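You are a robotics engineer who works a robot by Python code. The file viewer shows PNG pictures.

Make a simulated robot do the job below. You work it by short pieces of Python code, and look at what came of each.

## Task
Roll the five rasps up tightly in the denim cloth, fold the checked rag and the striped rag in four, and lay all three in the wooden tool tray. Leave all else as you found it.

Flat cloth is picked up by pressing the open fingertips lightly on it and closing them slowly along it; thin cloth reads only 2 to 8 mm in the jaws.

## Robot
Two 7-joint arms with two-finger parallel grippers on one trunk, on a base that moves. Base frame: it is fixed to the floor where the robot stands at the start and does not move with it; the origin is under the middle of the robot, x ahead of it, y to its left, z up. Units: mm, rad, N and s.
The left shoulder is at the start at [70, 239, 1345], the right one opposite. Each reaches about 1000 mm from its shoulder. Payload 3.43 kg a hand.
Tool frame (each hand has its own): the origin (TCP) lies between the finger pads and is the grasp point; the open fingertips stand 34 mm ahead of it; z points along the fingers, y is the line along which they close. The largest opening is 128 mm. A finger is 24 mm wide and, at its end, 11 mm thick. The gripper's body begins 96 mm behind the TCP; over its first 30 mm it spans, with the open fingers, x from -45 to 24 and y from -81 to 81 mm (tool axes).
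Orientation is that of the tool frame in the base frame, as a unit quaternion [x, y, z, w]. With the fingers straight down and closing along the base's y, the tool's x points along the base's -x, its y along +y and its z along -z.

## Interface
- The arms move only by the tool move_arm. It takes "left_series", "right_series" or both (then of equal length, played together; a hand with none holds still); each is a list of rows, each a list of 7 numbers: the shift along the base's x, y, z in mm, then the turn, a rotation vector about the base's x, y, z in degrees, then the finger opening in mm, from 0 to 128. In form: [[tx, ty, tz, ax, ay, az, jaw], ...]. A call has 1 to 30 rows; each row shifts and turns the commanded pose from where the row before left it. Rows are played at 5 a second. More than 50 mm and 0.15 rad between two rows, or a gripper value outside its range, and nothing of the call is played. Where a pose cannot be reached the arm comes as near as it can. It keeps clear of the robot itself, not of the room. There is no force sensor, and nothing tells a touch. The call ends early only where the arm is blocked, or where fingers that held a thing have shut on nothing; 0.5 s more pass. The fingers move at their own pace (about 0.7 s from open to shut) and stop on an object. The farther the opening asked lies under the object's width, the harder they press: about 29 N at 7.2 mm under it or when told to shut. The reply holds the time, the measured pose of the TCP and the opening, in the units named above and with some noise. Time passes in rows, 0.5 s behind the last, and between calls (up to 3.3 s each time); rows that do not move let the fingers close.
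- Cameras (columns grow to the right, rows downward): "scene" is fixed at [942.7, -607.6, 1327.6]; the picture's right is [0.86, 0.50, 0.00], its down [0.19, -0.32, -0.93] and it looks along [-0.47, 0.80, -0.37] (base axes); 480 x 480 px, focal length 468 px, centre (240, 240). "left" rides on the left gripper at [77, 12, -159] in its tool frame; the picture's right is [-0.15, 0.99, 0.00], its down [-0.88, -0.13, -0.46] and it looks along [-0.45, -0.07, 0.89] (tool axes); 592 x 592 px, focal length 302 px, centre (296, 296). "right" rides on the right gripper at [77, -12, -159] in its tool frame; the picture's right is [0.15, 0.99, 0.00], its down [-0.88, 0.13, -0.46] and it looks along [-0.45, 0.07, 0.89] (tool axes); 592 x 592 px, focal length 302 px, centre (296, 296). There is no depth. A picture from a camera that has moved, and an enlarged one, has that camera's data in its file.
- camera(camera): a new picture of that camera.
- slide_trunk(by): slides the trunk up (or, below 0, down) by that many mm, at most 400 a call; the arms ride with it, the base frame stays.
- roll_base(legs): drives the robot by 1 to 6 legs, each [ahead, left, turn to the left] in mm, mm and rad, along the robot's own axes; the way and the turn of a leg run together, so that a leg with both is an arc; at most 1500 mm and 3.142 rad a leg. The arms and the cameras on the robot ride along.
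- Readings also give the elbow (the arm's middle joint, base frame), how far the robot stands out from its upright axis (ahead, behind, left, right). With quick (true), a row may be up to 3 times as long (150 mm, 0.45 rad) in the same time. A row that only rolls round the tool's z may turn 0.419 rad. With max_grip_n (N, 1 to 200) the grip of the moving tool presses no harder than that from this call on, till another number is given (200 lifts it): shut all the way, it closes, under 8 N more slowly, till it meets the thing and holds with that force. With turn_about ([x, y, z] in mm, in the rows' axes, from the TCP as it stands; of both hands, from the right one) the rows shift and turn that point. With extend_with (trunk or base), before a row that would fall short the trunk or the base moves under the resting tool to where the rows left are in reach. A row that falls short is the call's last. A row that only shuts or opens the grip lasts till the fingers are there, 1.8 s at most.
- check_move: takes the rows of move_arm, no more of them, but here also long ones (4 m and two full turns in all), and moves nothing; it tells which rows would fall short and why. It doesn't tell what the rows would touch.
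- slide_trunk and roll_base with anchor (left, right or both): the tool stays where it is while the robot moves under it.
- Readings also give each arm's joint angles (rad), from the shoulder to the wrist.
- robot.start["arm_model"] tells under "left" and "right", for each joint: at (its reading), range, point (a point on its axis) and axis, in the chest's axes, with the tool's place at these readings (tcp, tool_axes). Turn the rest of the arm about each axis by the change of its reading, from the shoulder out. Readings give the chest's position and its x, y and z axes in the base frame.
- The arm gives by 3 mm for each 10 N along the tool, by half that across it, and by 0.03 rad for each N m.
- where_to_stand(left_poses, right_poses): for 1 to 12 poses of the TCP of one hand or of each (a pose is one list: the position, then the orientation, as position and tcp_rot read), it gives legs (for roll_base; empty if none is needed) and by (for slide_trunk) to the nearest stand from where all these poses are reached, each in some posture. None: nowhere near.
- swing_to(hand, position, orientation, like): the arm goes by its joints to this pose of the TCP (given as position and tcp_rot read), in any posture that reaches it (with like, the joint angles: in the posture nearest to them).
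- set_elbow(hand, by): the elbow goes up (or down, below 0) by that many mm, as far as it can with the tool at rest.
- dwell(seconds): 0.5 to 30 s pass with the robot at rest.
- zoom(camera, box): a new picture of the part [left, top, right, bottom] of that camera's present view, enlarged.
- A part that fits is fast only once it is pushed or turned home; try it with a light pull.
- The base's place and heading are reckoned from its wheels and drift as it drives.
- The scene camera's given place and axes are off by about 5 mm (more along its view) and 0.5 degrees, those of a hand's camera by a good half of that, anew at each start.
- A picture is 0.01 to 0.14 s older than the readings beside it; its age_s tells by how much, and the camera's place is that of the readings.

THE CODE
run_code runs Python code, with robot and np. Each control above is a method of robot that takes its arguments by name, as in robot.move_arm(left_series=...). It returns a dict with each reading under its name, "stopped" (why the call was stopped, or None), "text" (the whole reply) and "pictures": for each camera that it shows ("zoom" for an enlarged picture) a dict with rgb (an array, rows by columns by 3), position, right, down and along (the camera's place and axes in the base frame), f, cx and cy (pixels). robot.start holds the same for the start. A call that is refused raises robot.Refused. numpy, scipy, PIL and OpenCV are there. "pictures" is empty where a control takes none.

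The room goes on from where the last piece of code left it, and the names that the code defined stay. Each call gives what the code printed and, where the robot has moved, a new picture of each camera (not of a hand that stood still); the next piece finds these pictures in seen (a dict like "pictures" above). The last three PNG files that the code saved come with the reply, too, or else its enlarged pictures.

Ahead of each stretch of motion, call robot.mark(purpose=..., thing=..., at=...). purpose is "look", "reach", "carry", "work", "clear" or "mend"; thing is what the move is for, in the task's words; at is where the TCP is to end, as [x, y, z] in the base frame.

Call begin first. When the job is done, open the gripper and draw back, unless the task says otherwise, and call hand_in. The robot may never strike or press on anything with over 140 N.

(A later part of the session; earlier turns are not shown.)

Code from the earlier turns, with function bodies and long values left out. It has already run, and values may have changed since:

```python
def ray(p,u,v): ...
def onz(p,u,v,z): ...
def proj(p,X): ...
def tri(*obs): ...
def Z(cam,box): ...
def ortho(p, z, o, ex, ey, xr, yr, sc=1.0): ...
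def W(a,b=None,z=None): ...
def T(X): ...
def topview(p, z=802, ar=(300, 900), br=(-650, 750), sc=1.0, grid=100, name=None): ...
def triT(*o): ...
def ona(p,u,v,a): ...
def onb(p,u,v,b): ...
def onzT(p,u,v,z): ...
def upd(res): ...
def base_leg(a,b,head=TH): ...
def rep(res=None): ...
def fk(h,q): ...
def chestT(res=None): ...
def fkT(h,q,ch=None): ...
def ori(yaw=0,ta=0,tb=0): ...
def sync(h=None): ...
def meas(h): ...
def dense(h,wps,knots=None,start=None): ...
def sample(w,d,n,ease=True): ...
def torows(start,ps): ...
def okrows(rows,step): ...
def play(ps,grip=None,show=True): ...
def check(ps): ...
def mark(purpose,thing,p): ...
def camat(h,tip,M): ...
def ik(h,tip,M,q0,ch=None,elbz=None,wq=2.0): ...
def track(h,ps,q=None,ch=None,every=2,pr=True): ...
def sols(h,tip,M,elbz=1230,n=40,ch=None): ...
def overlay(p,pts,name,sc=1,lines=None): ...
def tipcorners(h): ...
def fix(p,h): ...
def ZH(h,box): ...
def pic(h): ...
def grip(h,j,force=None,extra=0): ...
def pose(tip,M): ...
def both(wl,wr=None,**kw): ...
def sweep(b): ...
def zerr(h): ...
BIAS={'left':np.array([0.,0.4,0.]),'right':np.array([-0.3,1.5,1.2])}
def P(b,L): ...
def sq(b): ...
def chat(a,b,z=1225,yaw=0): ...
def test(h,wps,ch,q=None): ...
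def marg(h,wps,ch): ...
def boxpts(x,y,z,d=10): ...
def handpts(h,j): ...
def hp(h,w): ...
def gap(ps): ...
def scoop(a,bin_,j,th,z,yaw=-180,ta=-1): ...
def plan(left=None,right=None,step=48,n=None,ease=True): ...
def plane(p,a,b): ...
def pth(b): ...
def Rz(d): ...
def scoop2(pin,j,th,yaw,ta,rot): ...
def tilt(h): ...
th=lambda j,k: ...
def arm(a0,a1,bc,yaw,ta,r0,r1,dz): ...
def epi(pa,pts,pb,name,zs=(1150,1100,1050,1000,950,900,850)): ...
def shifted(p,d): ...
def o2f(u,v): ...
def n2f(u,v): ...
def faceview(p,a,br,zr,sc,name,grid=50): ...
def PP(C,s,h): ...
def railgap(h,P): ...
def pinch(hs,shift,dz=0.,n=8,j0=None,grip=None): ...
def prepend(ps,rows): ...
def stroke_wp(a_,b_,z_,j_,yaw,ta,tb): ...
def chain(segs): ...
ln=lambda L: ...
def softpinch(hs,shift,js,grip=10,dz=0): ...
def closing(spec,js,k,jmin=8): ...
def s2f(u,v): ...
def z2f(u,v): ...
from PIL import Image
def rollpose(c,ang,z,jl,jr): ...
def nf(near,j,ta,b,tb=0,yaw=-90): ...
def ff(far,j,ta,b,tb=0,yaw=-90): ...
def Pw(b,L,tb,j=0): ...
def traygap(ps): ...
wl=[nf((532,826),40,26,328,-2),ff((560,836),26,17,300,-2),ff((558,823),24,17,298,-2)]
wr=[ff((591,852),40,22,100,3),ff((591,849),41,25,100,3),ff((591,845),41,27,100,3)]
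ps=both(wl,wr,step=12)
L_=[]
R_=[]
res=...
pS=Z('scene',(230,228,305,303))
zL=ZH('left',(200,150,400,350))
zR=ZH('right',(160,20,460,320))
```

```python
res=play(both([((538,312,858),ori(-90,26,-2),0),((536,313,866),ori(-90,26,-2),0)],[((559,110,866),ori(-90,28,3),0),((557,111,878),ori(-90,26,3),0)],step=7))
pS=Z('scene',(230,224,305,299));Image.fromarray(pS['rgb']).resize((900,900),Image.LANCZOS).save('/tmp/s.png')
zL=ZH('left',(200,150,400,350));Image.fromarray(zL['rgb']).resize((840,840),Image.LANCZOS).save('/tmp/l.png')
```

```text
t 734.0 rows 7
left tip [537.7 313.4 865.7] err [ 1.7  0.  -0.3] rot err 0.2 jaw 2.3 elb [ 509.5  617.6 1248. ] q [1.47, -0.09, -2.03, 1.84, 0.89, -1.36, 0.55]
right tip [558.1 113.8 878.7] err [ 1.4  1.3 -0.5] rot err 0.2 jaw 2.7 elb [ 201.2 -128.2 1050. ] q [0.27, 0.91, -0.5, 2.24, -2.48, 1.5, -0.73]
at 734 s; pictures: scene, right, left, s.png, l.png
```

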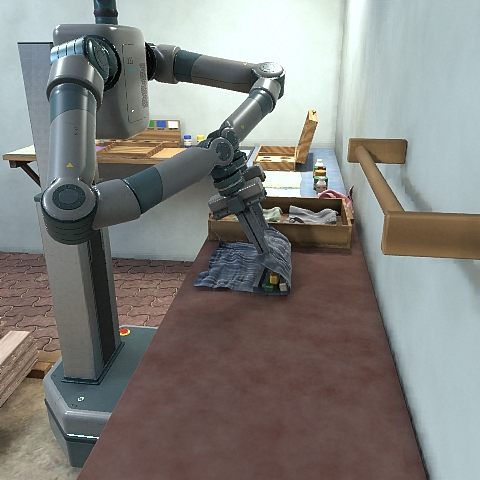

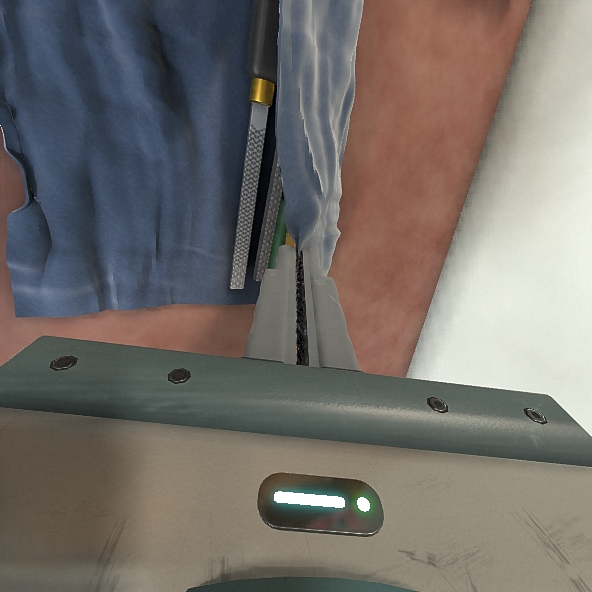

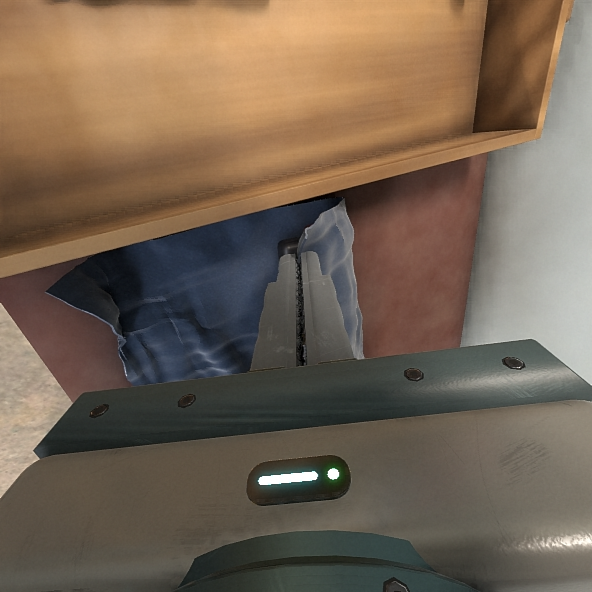

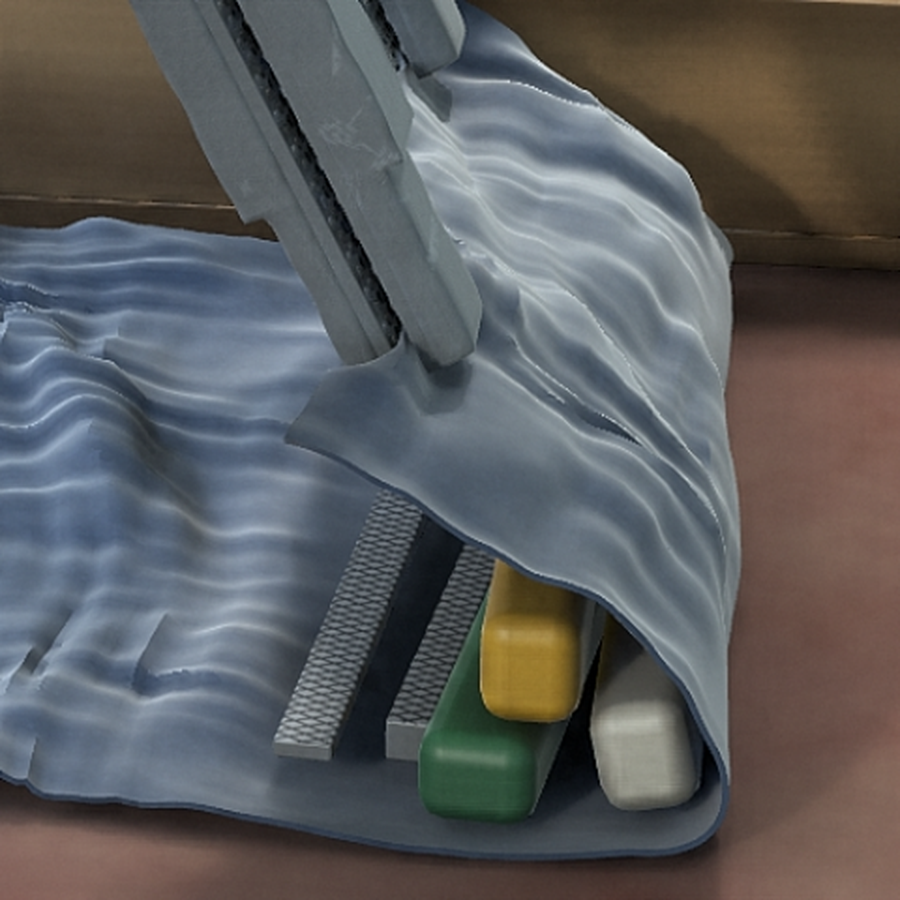

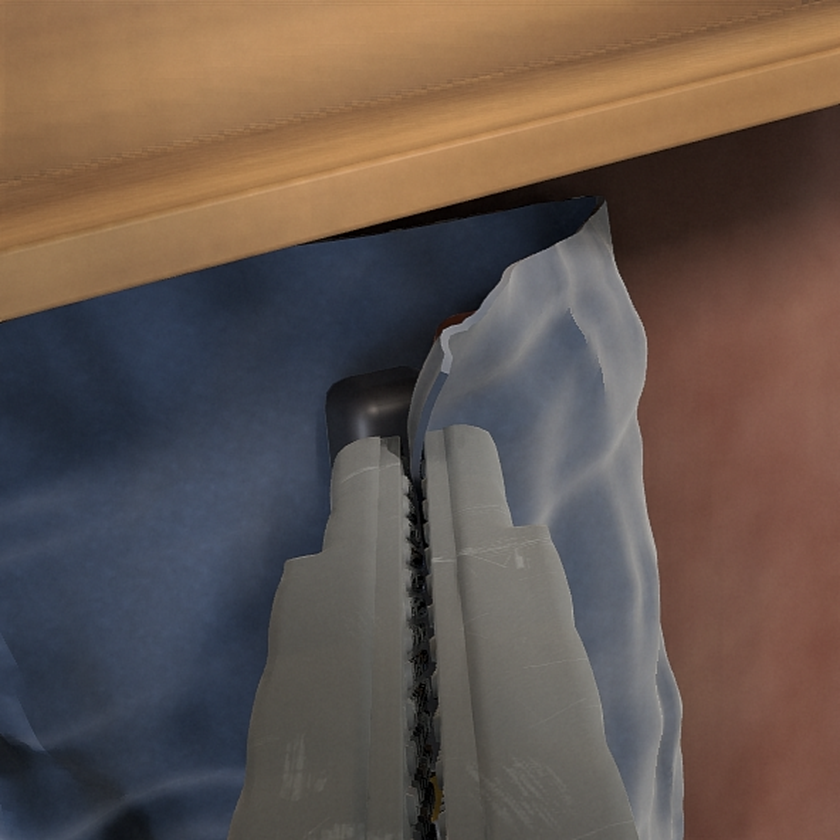

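```python
mark('mend','denim cloth: lay the inner turn',(526,313,816))
play(both([((528,313,846),ori(-90,26,-2),0),((525,313,826),ori(-90,24,-2),0),((526,313,816),ori(-90,20,-2),0)],[((548,111,856),ori(-90,26,3),0),((545,111,838),ori(-90,24,3),0),((546,111,827),ori(-90,20,3),0)],step=10),show=False)
pS0=Z('scene',(225,228,300,303));Image.fromarray(pS0['rgb']).resize((900,900),Image.LANCZOS).save('/tmp/f.png')
L_=[];R_=[]
for fl_,fr_,j in [((526,816),(546,827),14),((526,814),(546,824),16)]:
    p,M,_=ff(fl_,j,17,313,-2);L_.append([p+BIAS['left'],M,float(j)])
    p,M,_=ff(fr_,j,17,111,3);R_.append([p+BIAS['right'],M,float(j)])
play({'left':L_,'right':R_},show=False)
mark('mend','denim cloth: take the outer edge',(405,285,803))
wl=[ff((514,818),16,15,312,-2),ff((495,836),20,10,305,-3),((440,292,852),ori(-90,2,-3),30),((412,285,850),ori(-90,0,-3),34)]
wr=[ff((532,825),16,15,110,3),ff((510,840),20,10,106,3),((445,98,852),ori(-90,2,3),30),((408,96,850),ori(-90,0,3),34)]
ps=both(wl,wr,step=24);print(gap(ps),traygap(ps));check(ps)
res=play(ps)
pS=Z('scene',(190,215,305,330));Image.fromarray(pS['rgb']).resize((920,920),Image.LANCZOS).save('/tmp/s.png')
pl_k=pic('left');pr_k=pic('right')
A=topview(pl_k,806,(350,640),(170,370),3,20);B=topview(pr_k,806,(350,640),(20,220),3,20)
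im=Image.new('RGB',(A.size[0]*2,A.size[1]));im.paste(A,(0,0));im.paste(B,(A.size[0],0));im.save('/tmp/l.png')
print(T(pl_k['position']),T(pr_k['position']))
```

```text
[56, 57, 57, 55, 54, 51, 49, 48] [104, 114, 130, 141, 149, 151, 150, 149]
8 rows: every row is in reach
t 739.8 rows 8
left tip [412.9 285.6 850.5] err [0.9 0.2 0.5] rot err 0.2 jaw 34.6 elb [ 503.1  612.7 1219. ] q [1.39, -0.1, -1.92, 1.81, 1.29, -1.25, 0.4]
right tip [408.7  98.7 851.2] err [1.  1.2 0. ] rot err 0.1 jaw 35.0 elb [ 175.  -157.3 1080. ] q [0.2, 1.02, -0.5, 2.31, -2.11, 1.71, -0.67]
[ 422.   375.7 1041.1] [ 397.5  162.6 1048.8]
at 740 s; pictures: scene, right, left, f.png, s.png, l.png
```

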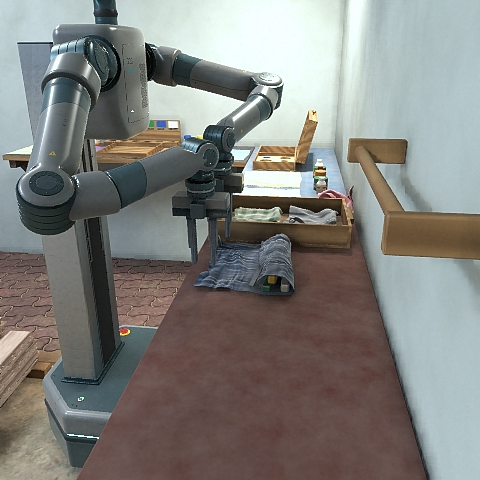

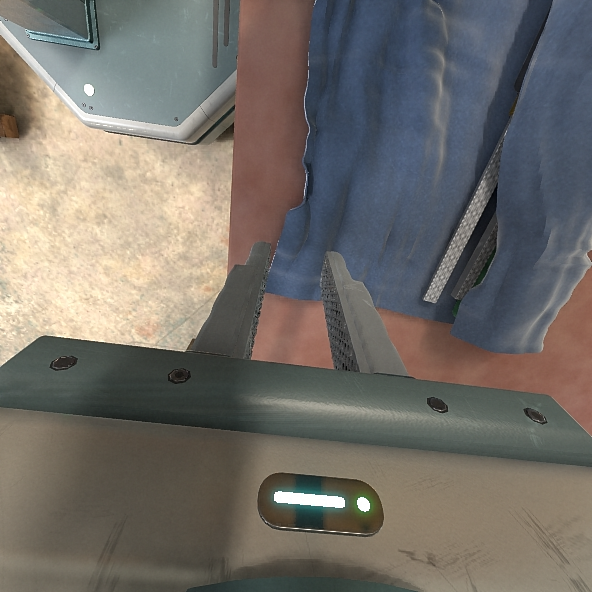

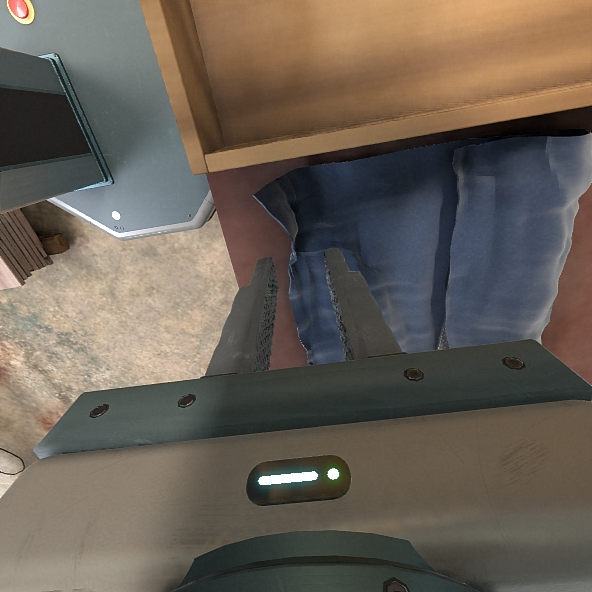

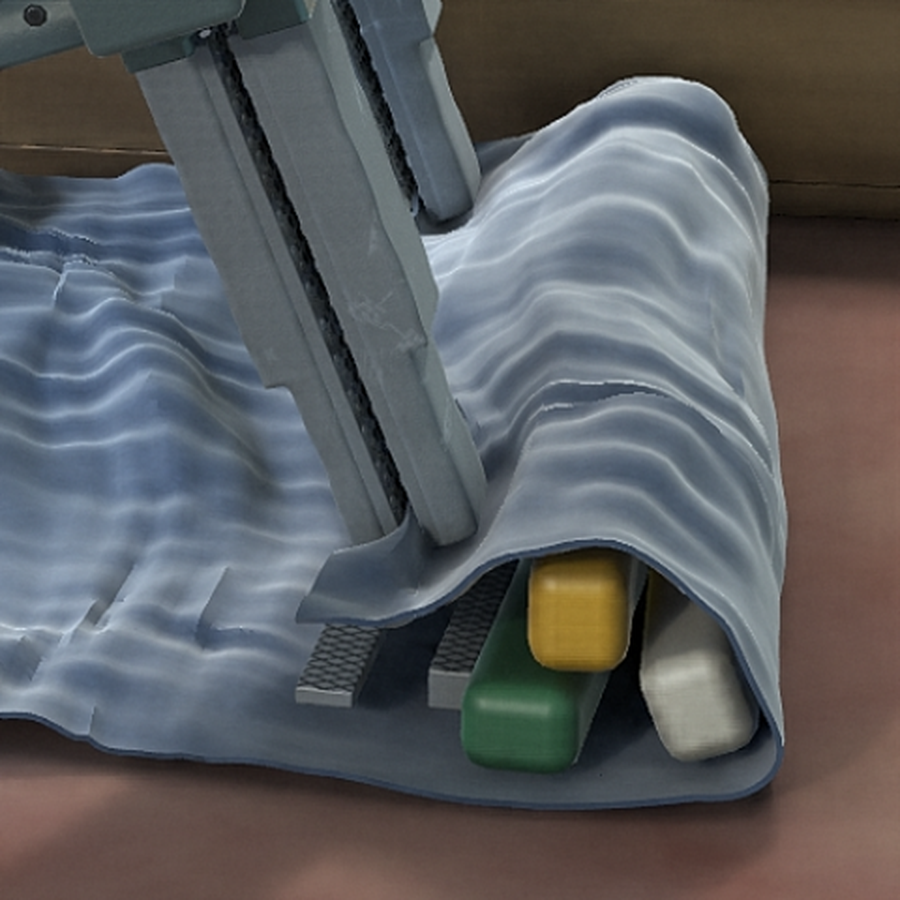

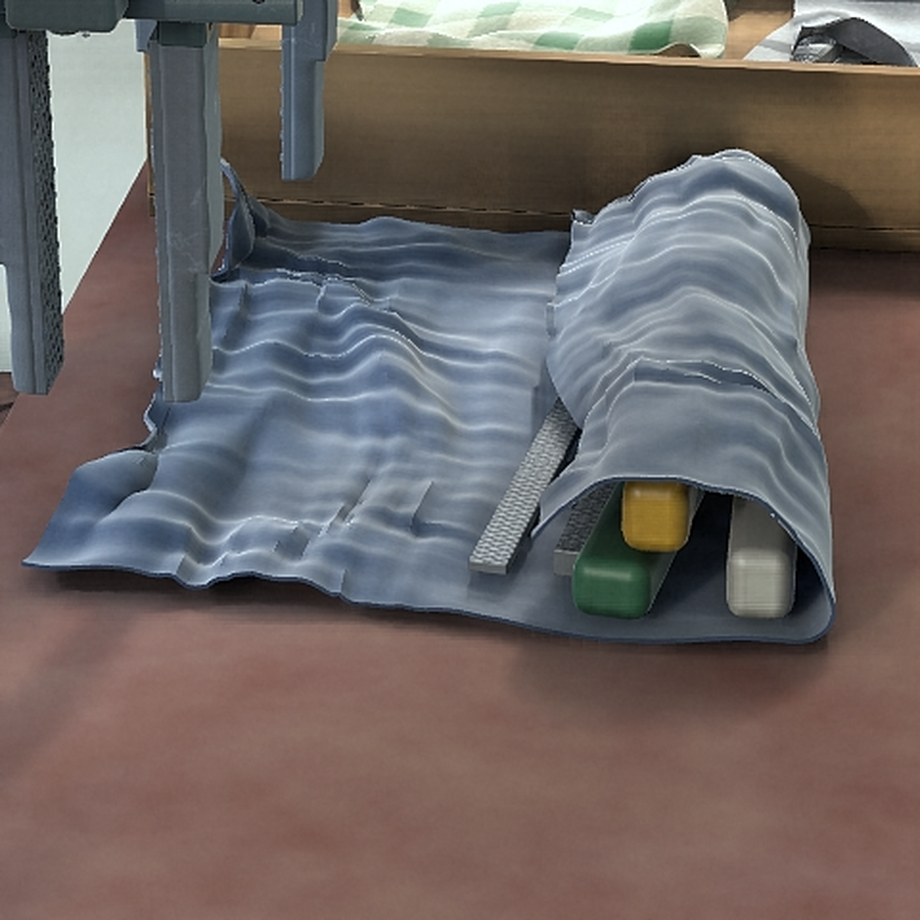

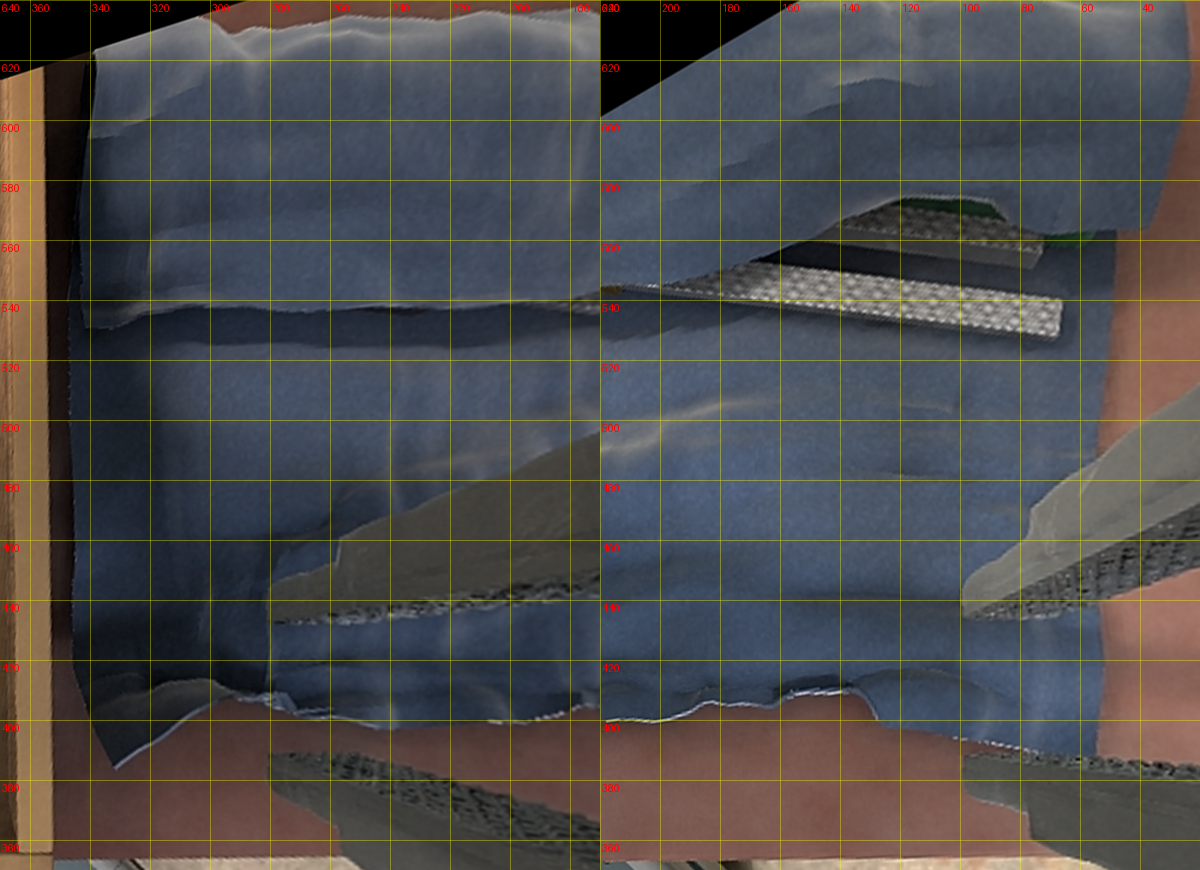

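```python
wl=[((406,276,826),ori(-90,0,-3),32),((406,275,801.5),ori(-90,0,-3),32)]
wr=[((401,98,826),ori(-90,0,3),32),((401,98,800.3),ori(-90,0,3),32)]
ps=both(wl,wr,step=16);print(gap(ps));res=play(ps)
res=pinch(['left','right'],{'left':(0,0,0),'right':(0,0,0)},dz=0,n=8)
zL=ZH('left',(200,150,400,350));Image.fromarray(zL['rgb']).resize((700,700),Image.LANCZOS).save('/tmp/l.png')
zR=ZH('right',(200,150,400,350));Image.fromarray(zR['rgb']).resize((700,700),Image.LANCZOS).save('/tmp/r.png')
```

```text
[44, 38, 36, 36, 36]
t 741.2 rows 5
left tip [407.1 275.7 802.2] err [1.1 0.3 0.7] rot err 0.2 jaw 31.2 elb [ 492.3  599.9 1185. ] q [1.31, -0.13, -1.97, 1.73, 1.22, -1.22, 0.38]
right tip [401.2 100.5 802. ] err [0.5 1.  0.5] rot err 0.1 jaw 31.9 elb [ 159.3 -150.8 1065. ] q [0.13, 1.0, -0.55, 2.25, -2.21, 1.62, -0.71]
t 753.4 rows 9
left tip [407.  275.6 802.2] err [1.  0.2 0.7] rot err 0.2 jaw 1.9 elb [ 492.3  599.9 1184. ] q [1.31, -0.13, -1.97, 1.73, 1.22, -1.22, 0.39]
right tip [402.  100.8 802. ] err [1.3 1.3 0.5] rot err 0.1 jaw 8.0 elb [ 157.8 -149.1 1062. ] q [0.12, 0.99, -0.53, 2.25, -2.21, 1.63, -0.72]
at 753 s; pictures: scene, right, left, l.png, r.png
```

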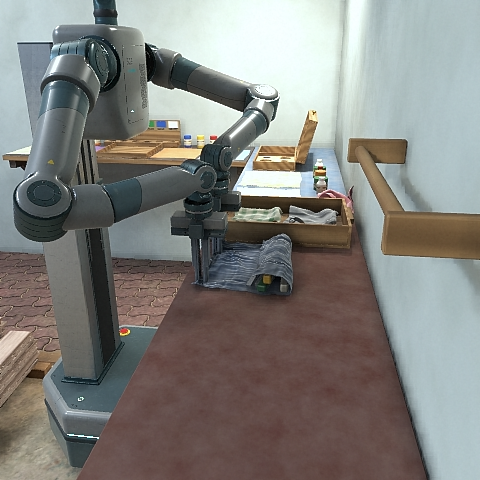

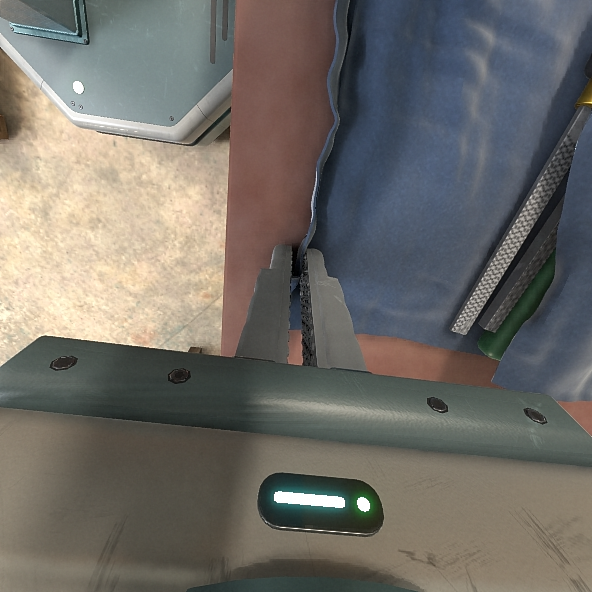

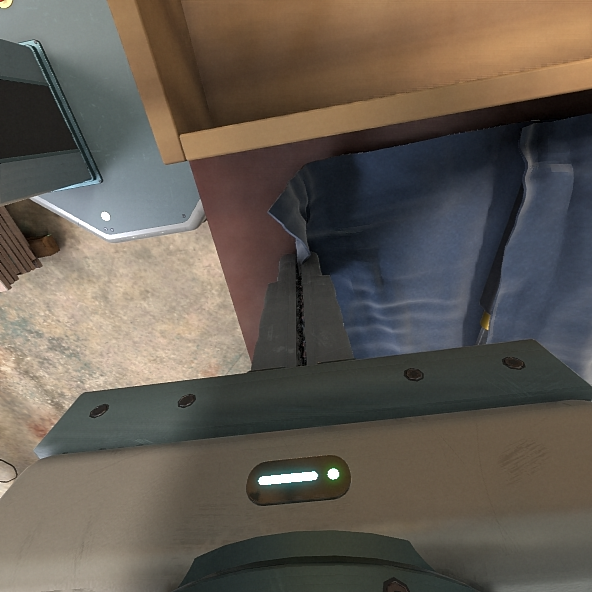

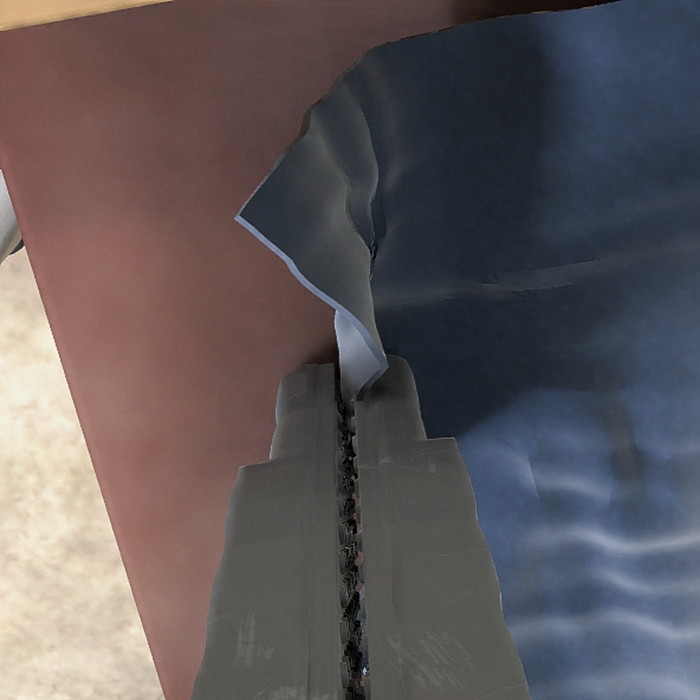

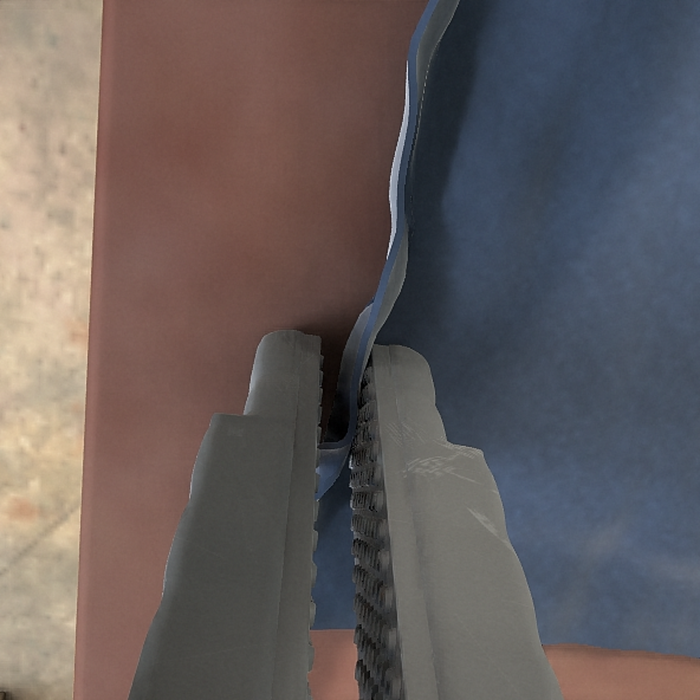

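```python
mark('mend','denim cloth: wind the outer turn',(625,186,825))
wl=Pw(275,[(412,822,4),(440,872,8),(490,906,6),(538,918,0)],-3)
wr=Pw(98,[(407,822,4),(436,872,8),(487,908,6),(536,922,0)],3)
ps=both(wl,wr,step=20);print(min(gap(ps)));check(ps)
res=play(ps)
pS=Z('scene',(222,208,312,298));Image.fromarray(pS['rgb']).resize((900,900),Image.LANCZOS).save('/tmp/s.png')
zL=ZH('left',(180,120,420,360));Image.fromarray(zL['rgb']).resize((800,800),Image.LANCZOS).save('/tmp/l.png')
```

```text
35
13 rows: every row is in reach
t 756.6 rows 13
left tip [538.8 275.2 918.6] err [ 0.8 -0.2  0.6] rot err 0.3 jaw 1.9 elb [ 511.9  620.9 1265. ] q [1.49, -0.07, -1.79, 1.53, 1.48, -1.3, 0.04]
right tip [536.6 100.4 923.1] err [ 0.9  0.9 -0.1] rot err 0.1 jaw 8.0 elb [ 290.7 -139.4 1129. ] q [0.73, 0.97, -0.77, 2.04, -1.91, 1.76, -0.71]
at 757 s; pictures: scene, right, left, s.png, l.png
```

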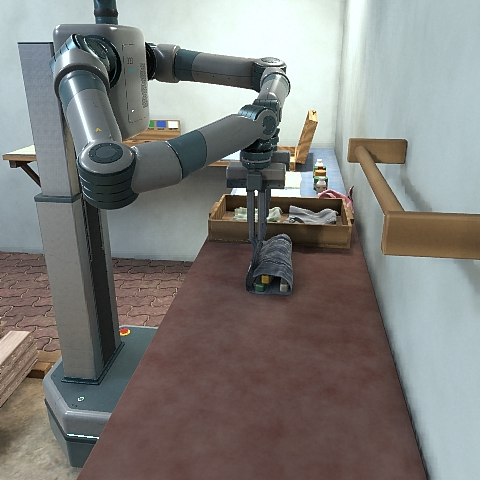

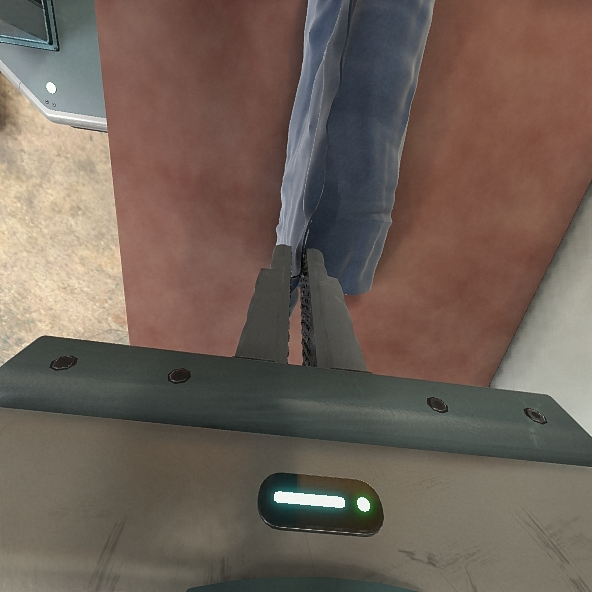

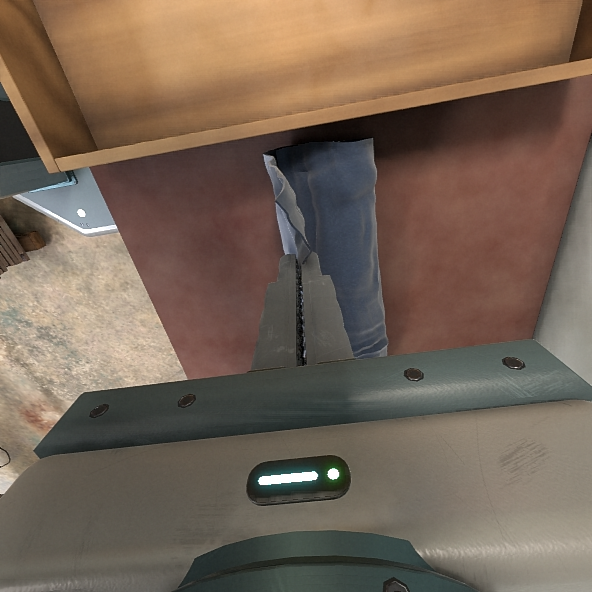

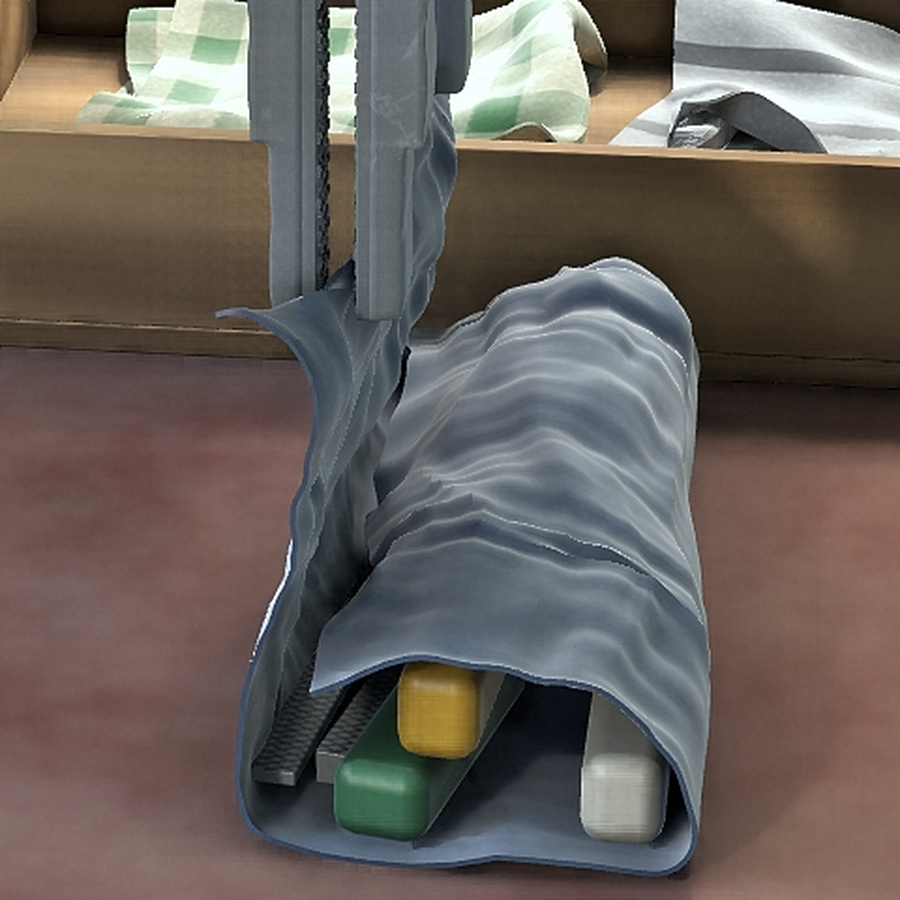

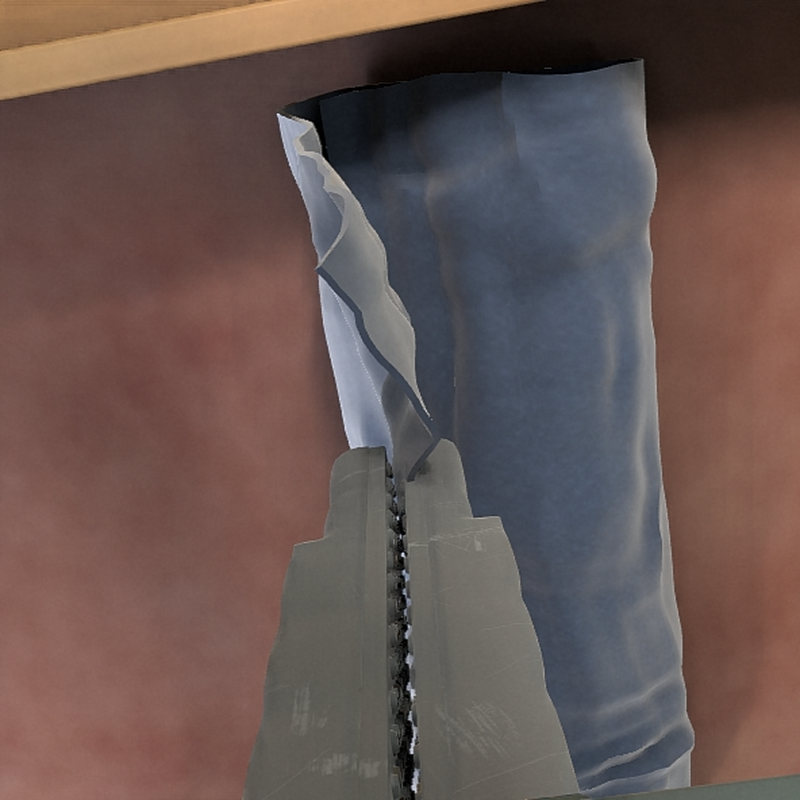

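```python
ps=both(Pw(275,[(546,930,0),(552,938,-2)],-3),Pw(98,[(546,938,0),(558,950,-2)],3),step=7)
res=play(ps)
pS=Z('scene',(222,208,312,298));Image.fromarray(pS['rgb']).resize((900,900),Image.LANCZOS).save('/tmp/s.png')
zL=ZH('left',(180,120,420,360));Image.fromarray(zL['rgb']).resize((800,800),Image.LANCZOS).save('/tmp/l.png')
```

```text
t 758.8 rows 8
left tip [553.1 275.4 938.5] err [1.1 0.  0.5] rot err 0.5 jaw 1.9 elb [ 512.3  621.9 1273. ] q [1.51, -0.07, -1.75, 1.47, 1.55, -1.33, -0.05]
right tip [558.7 100.7 950.6] err [ 1.   1.2 -0.6] rot err 0.3 jaw 8.0 elb [ 318.8 -137.  1162. ] q [0.91, 0.97, -0.91, 1.96, -1.81, 1.76, -0.72]
at 759 s; pictures: scene, right, left, s.png, l.png
```

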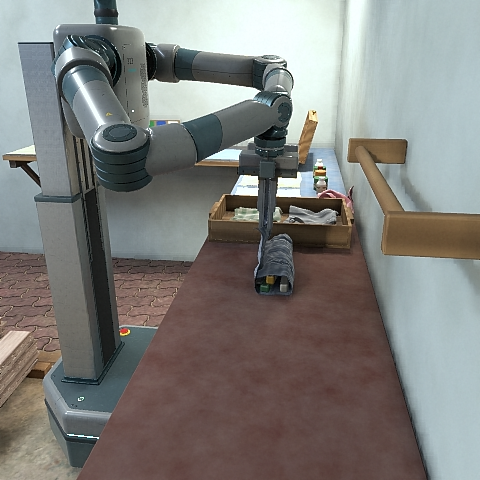

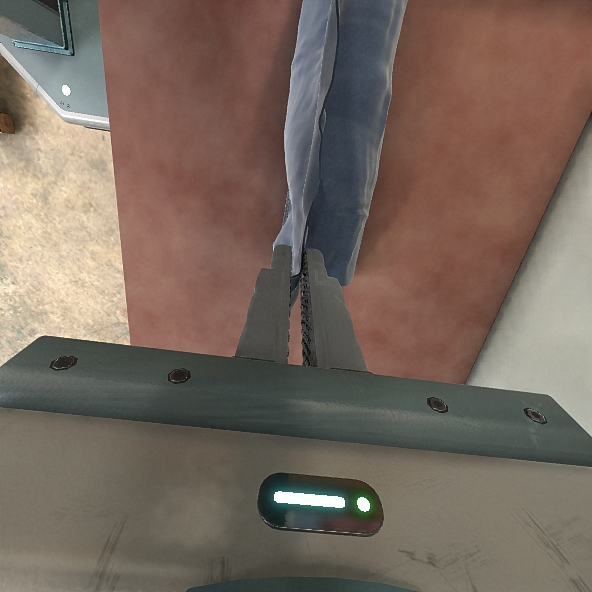

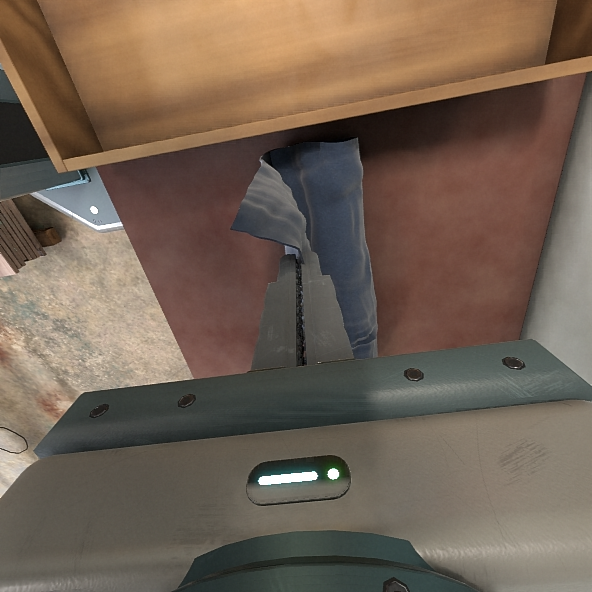

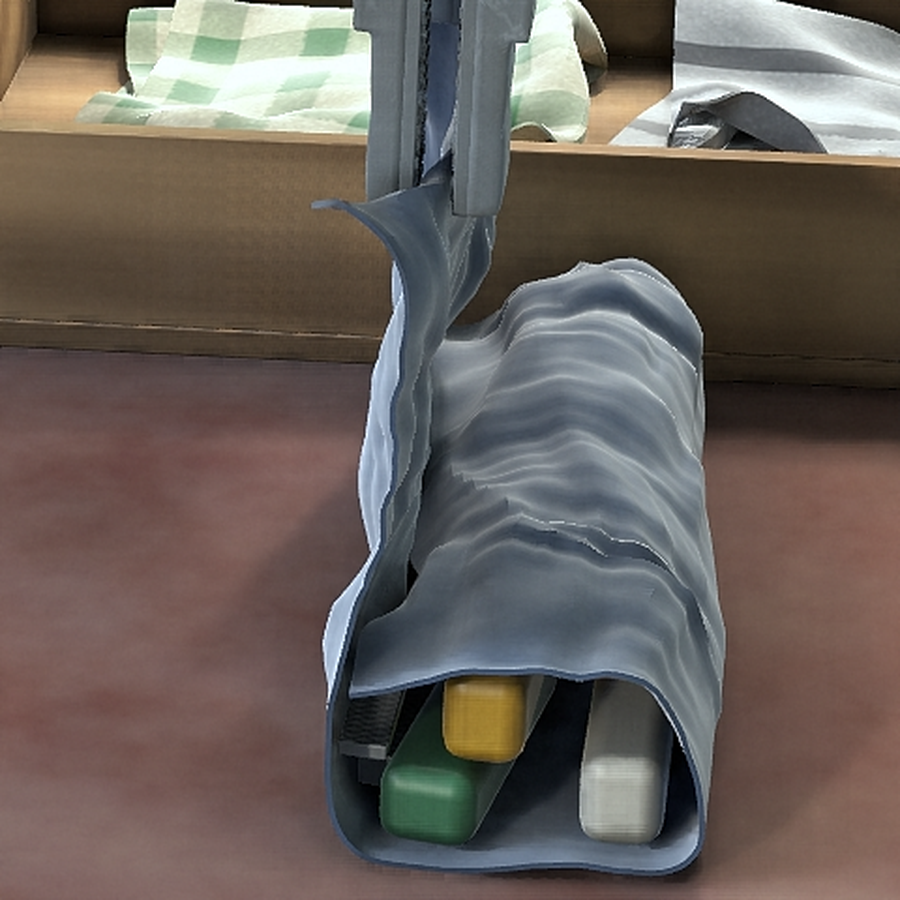

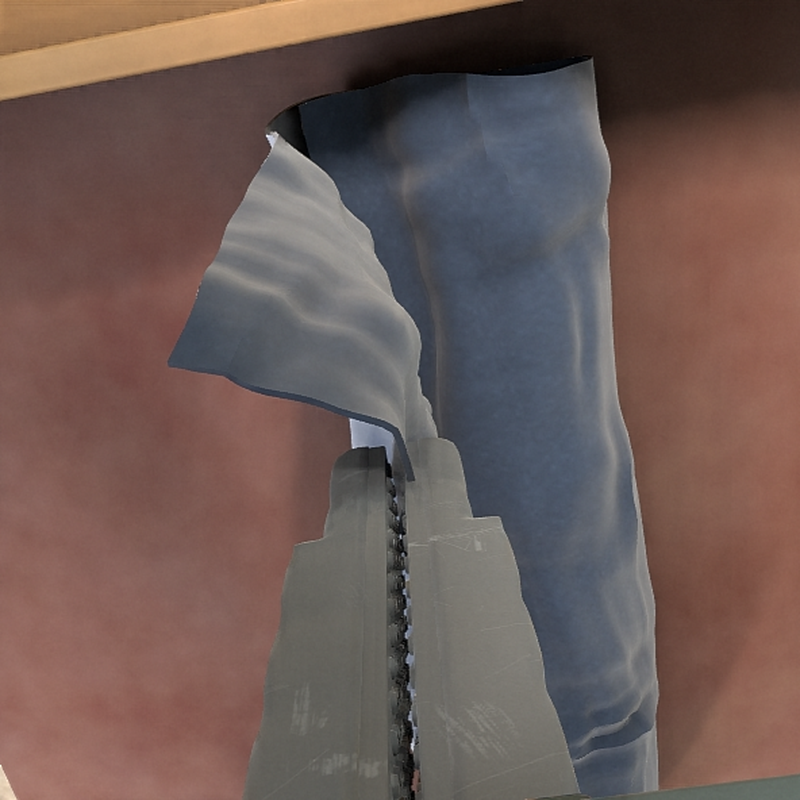

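```python
ps=both(Pw(275,[(536,938,2),(530,946,4)],-3),Pw(98,[(540,953,2),(530,968,4)],3),step=7)
res=play(ps)
pS=Z('scene',(222,208,312,298));Image.fromarray(pS['rgb']).resize((900,900),Image.LANCZOS).save('/tmp/s.png')
zL=ZH('left',(180,120,420,360));Image.fromarray(zL['rgb']).resize((800,800),Image.LANCZOS).save('/tmp/l.png')
```

```text
t 761.5 rows 8
left tip [531.4 275.1 946.1] err [ 1.4 -0.3  0.1] rot err 0.4 jaw 1.9 elb [ 513.6  622.4 1290. ] q [1.54, -0.07, -1.79, 1.62, 1.45, -1.31, 0.13]
right tip [530.3 100.4 969. ] err [ 0.6  0.9 -0.2] rot err 0.3 jaw 8.0 elb [ 287.3 -160.7 1178. ] q [0.86, 1.07, -0.87, 2.14, -1.85, 1.7, -0.63]
at 761 s; pictures: scene, right, left, s.png, l.png
```

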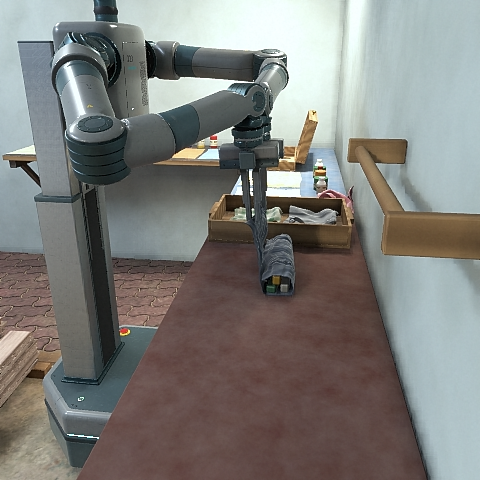

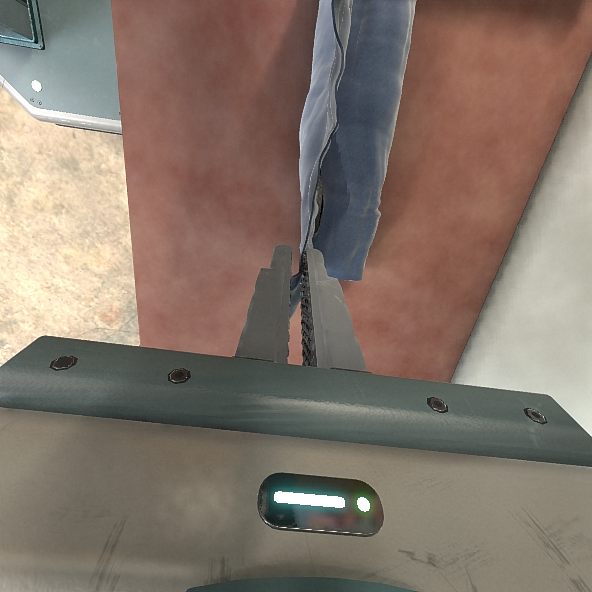

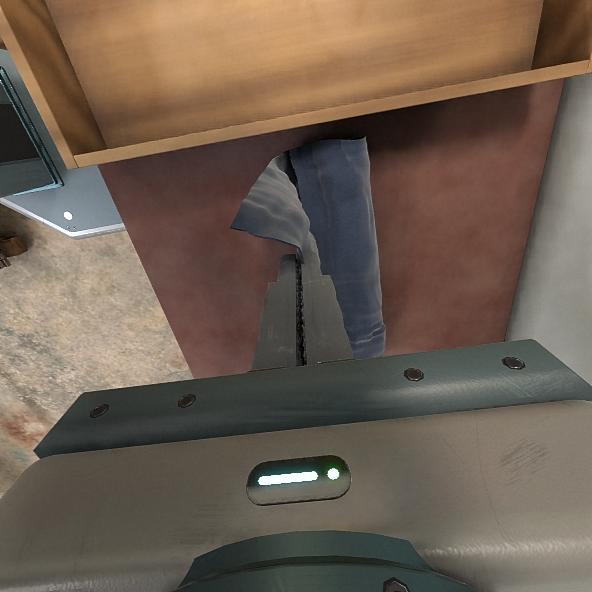

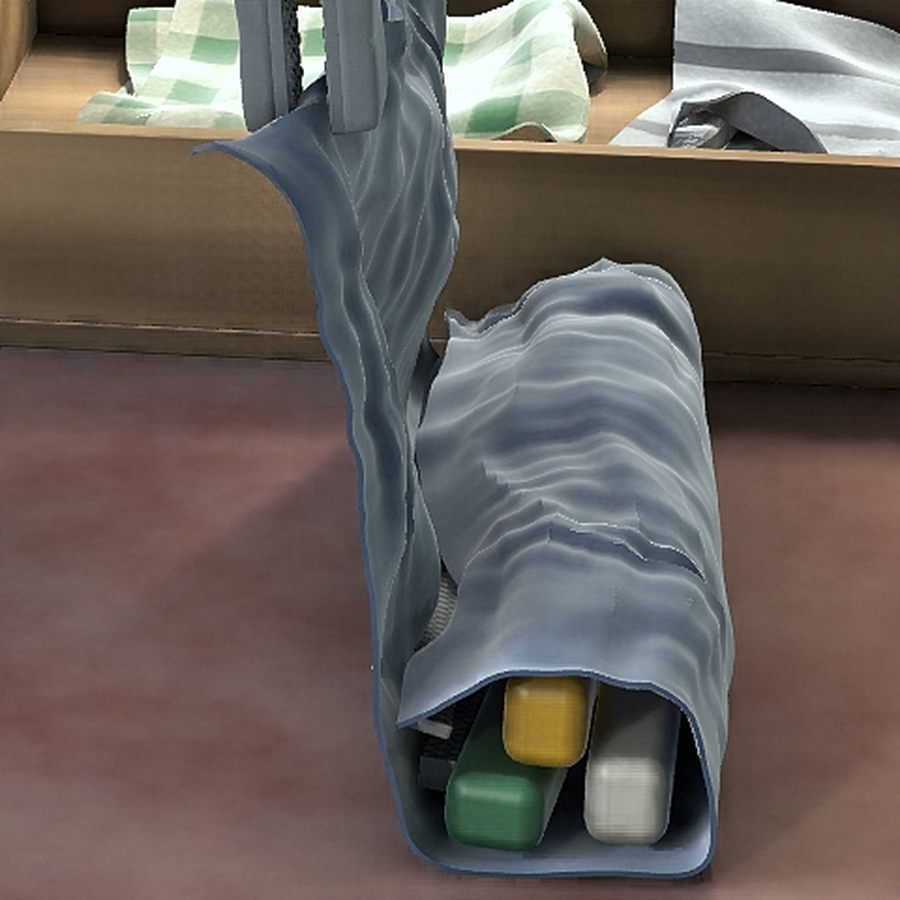

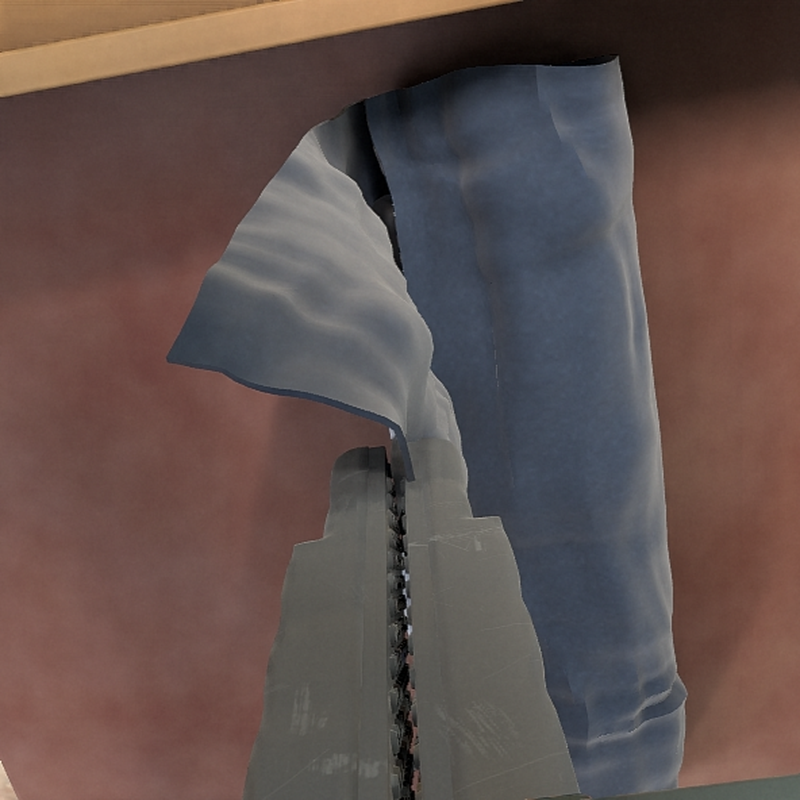

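```python
wl=Pw(275,[(568,943,0),(624,917,-6),(651,883,-8)],-3)
wr=Pw(98,[(585,965,0),(646,936,-6),(672,903,-8)],3)
ps=both(wl,wr,step=16);print(min(gap(ps)),max(hp('right',r_)[:,0].max() for r_ in ps['right']));check(ps)
res=play(ps)
pS=Z('scene',(240,212,330,302));Image.fromarray(pS['rgb']).resize((900,900),Image.LANCZOS).save('/tmp/s.png')
zL=ZH('left',(140,120,400,380));Image.fromarray(zL['rgb']).resize((800,800),Image.LANCZOS).save('/tmp/l.png')
```

```text
35 767.6422122860336
14 rows: every row is in reach
t 764.7 rows 14
left tip [652.  275.6 882.8] err [ 1.   0.2 -0.2] rot err 0.3 jaw 1.9 elb [ 493.5  563.6 1222. ] q [1.38, -0.21, -1.71, 0.85, 1.63, -1.39, -0.54]
right tip [672.  100.9 904.4] err [0.3 1.4 0.2] rot err 0.3 jaw 8.0 elb [ 403.3  -61.7 1160. ] q [1.08, 0.73, -1.06, 1.38, -1.84, 1.75, -1.0]
at 765 s; pictures: scene, right, left, s.png, l.png
```

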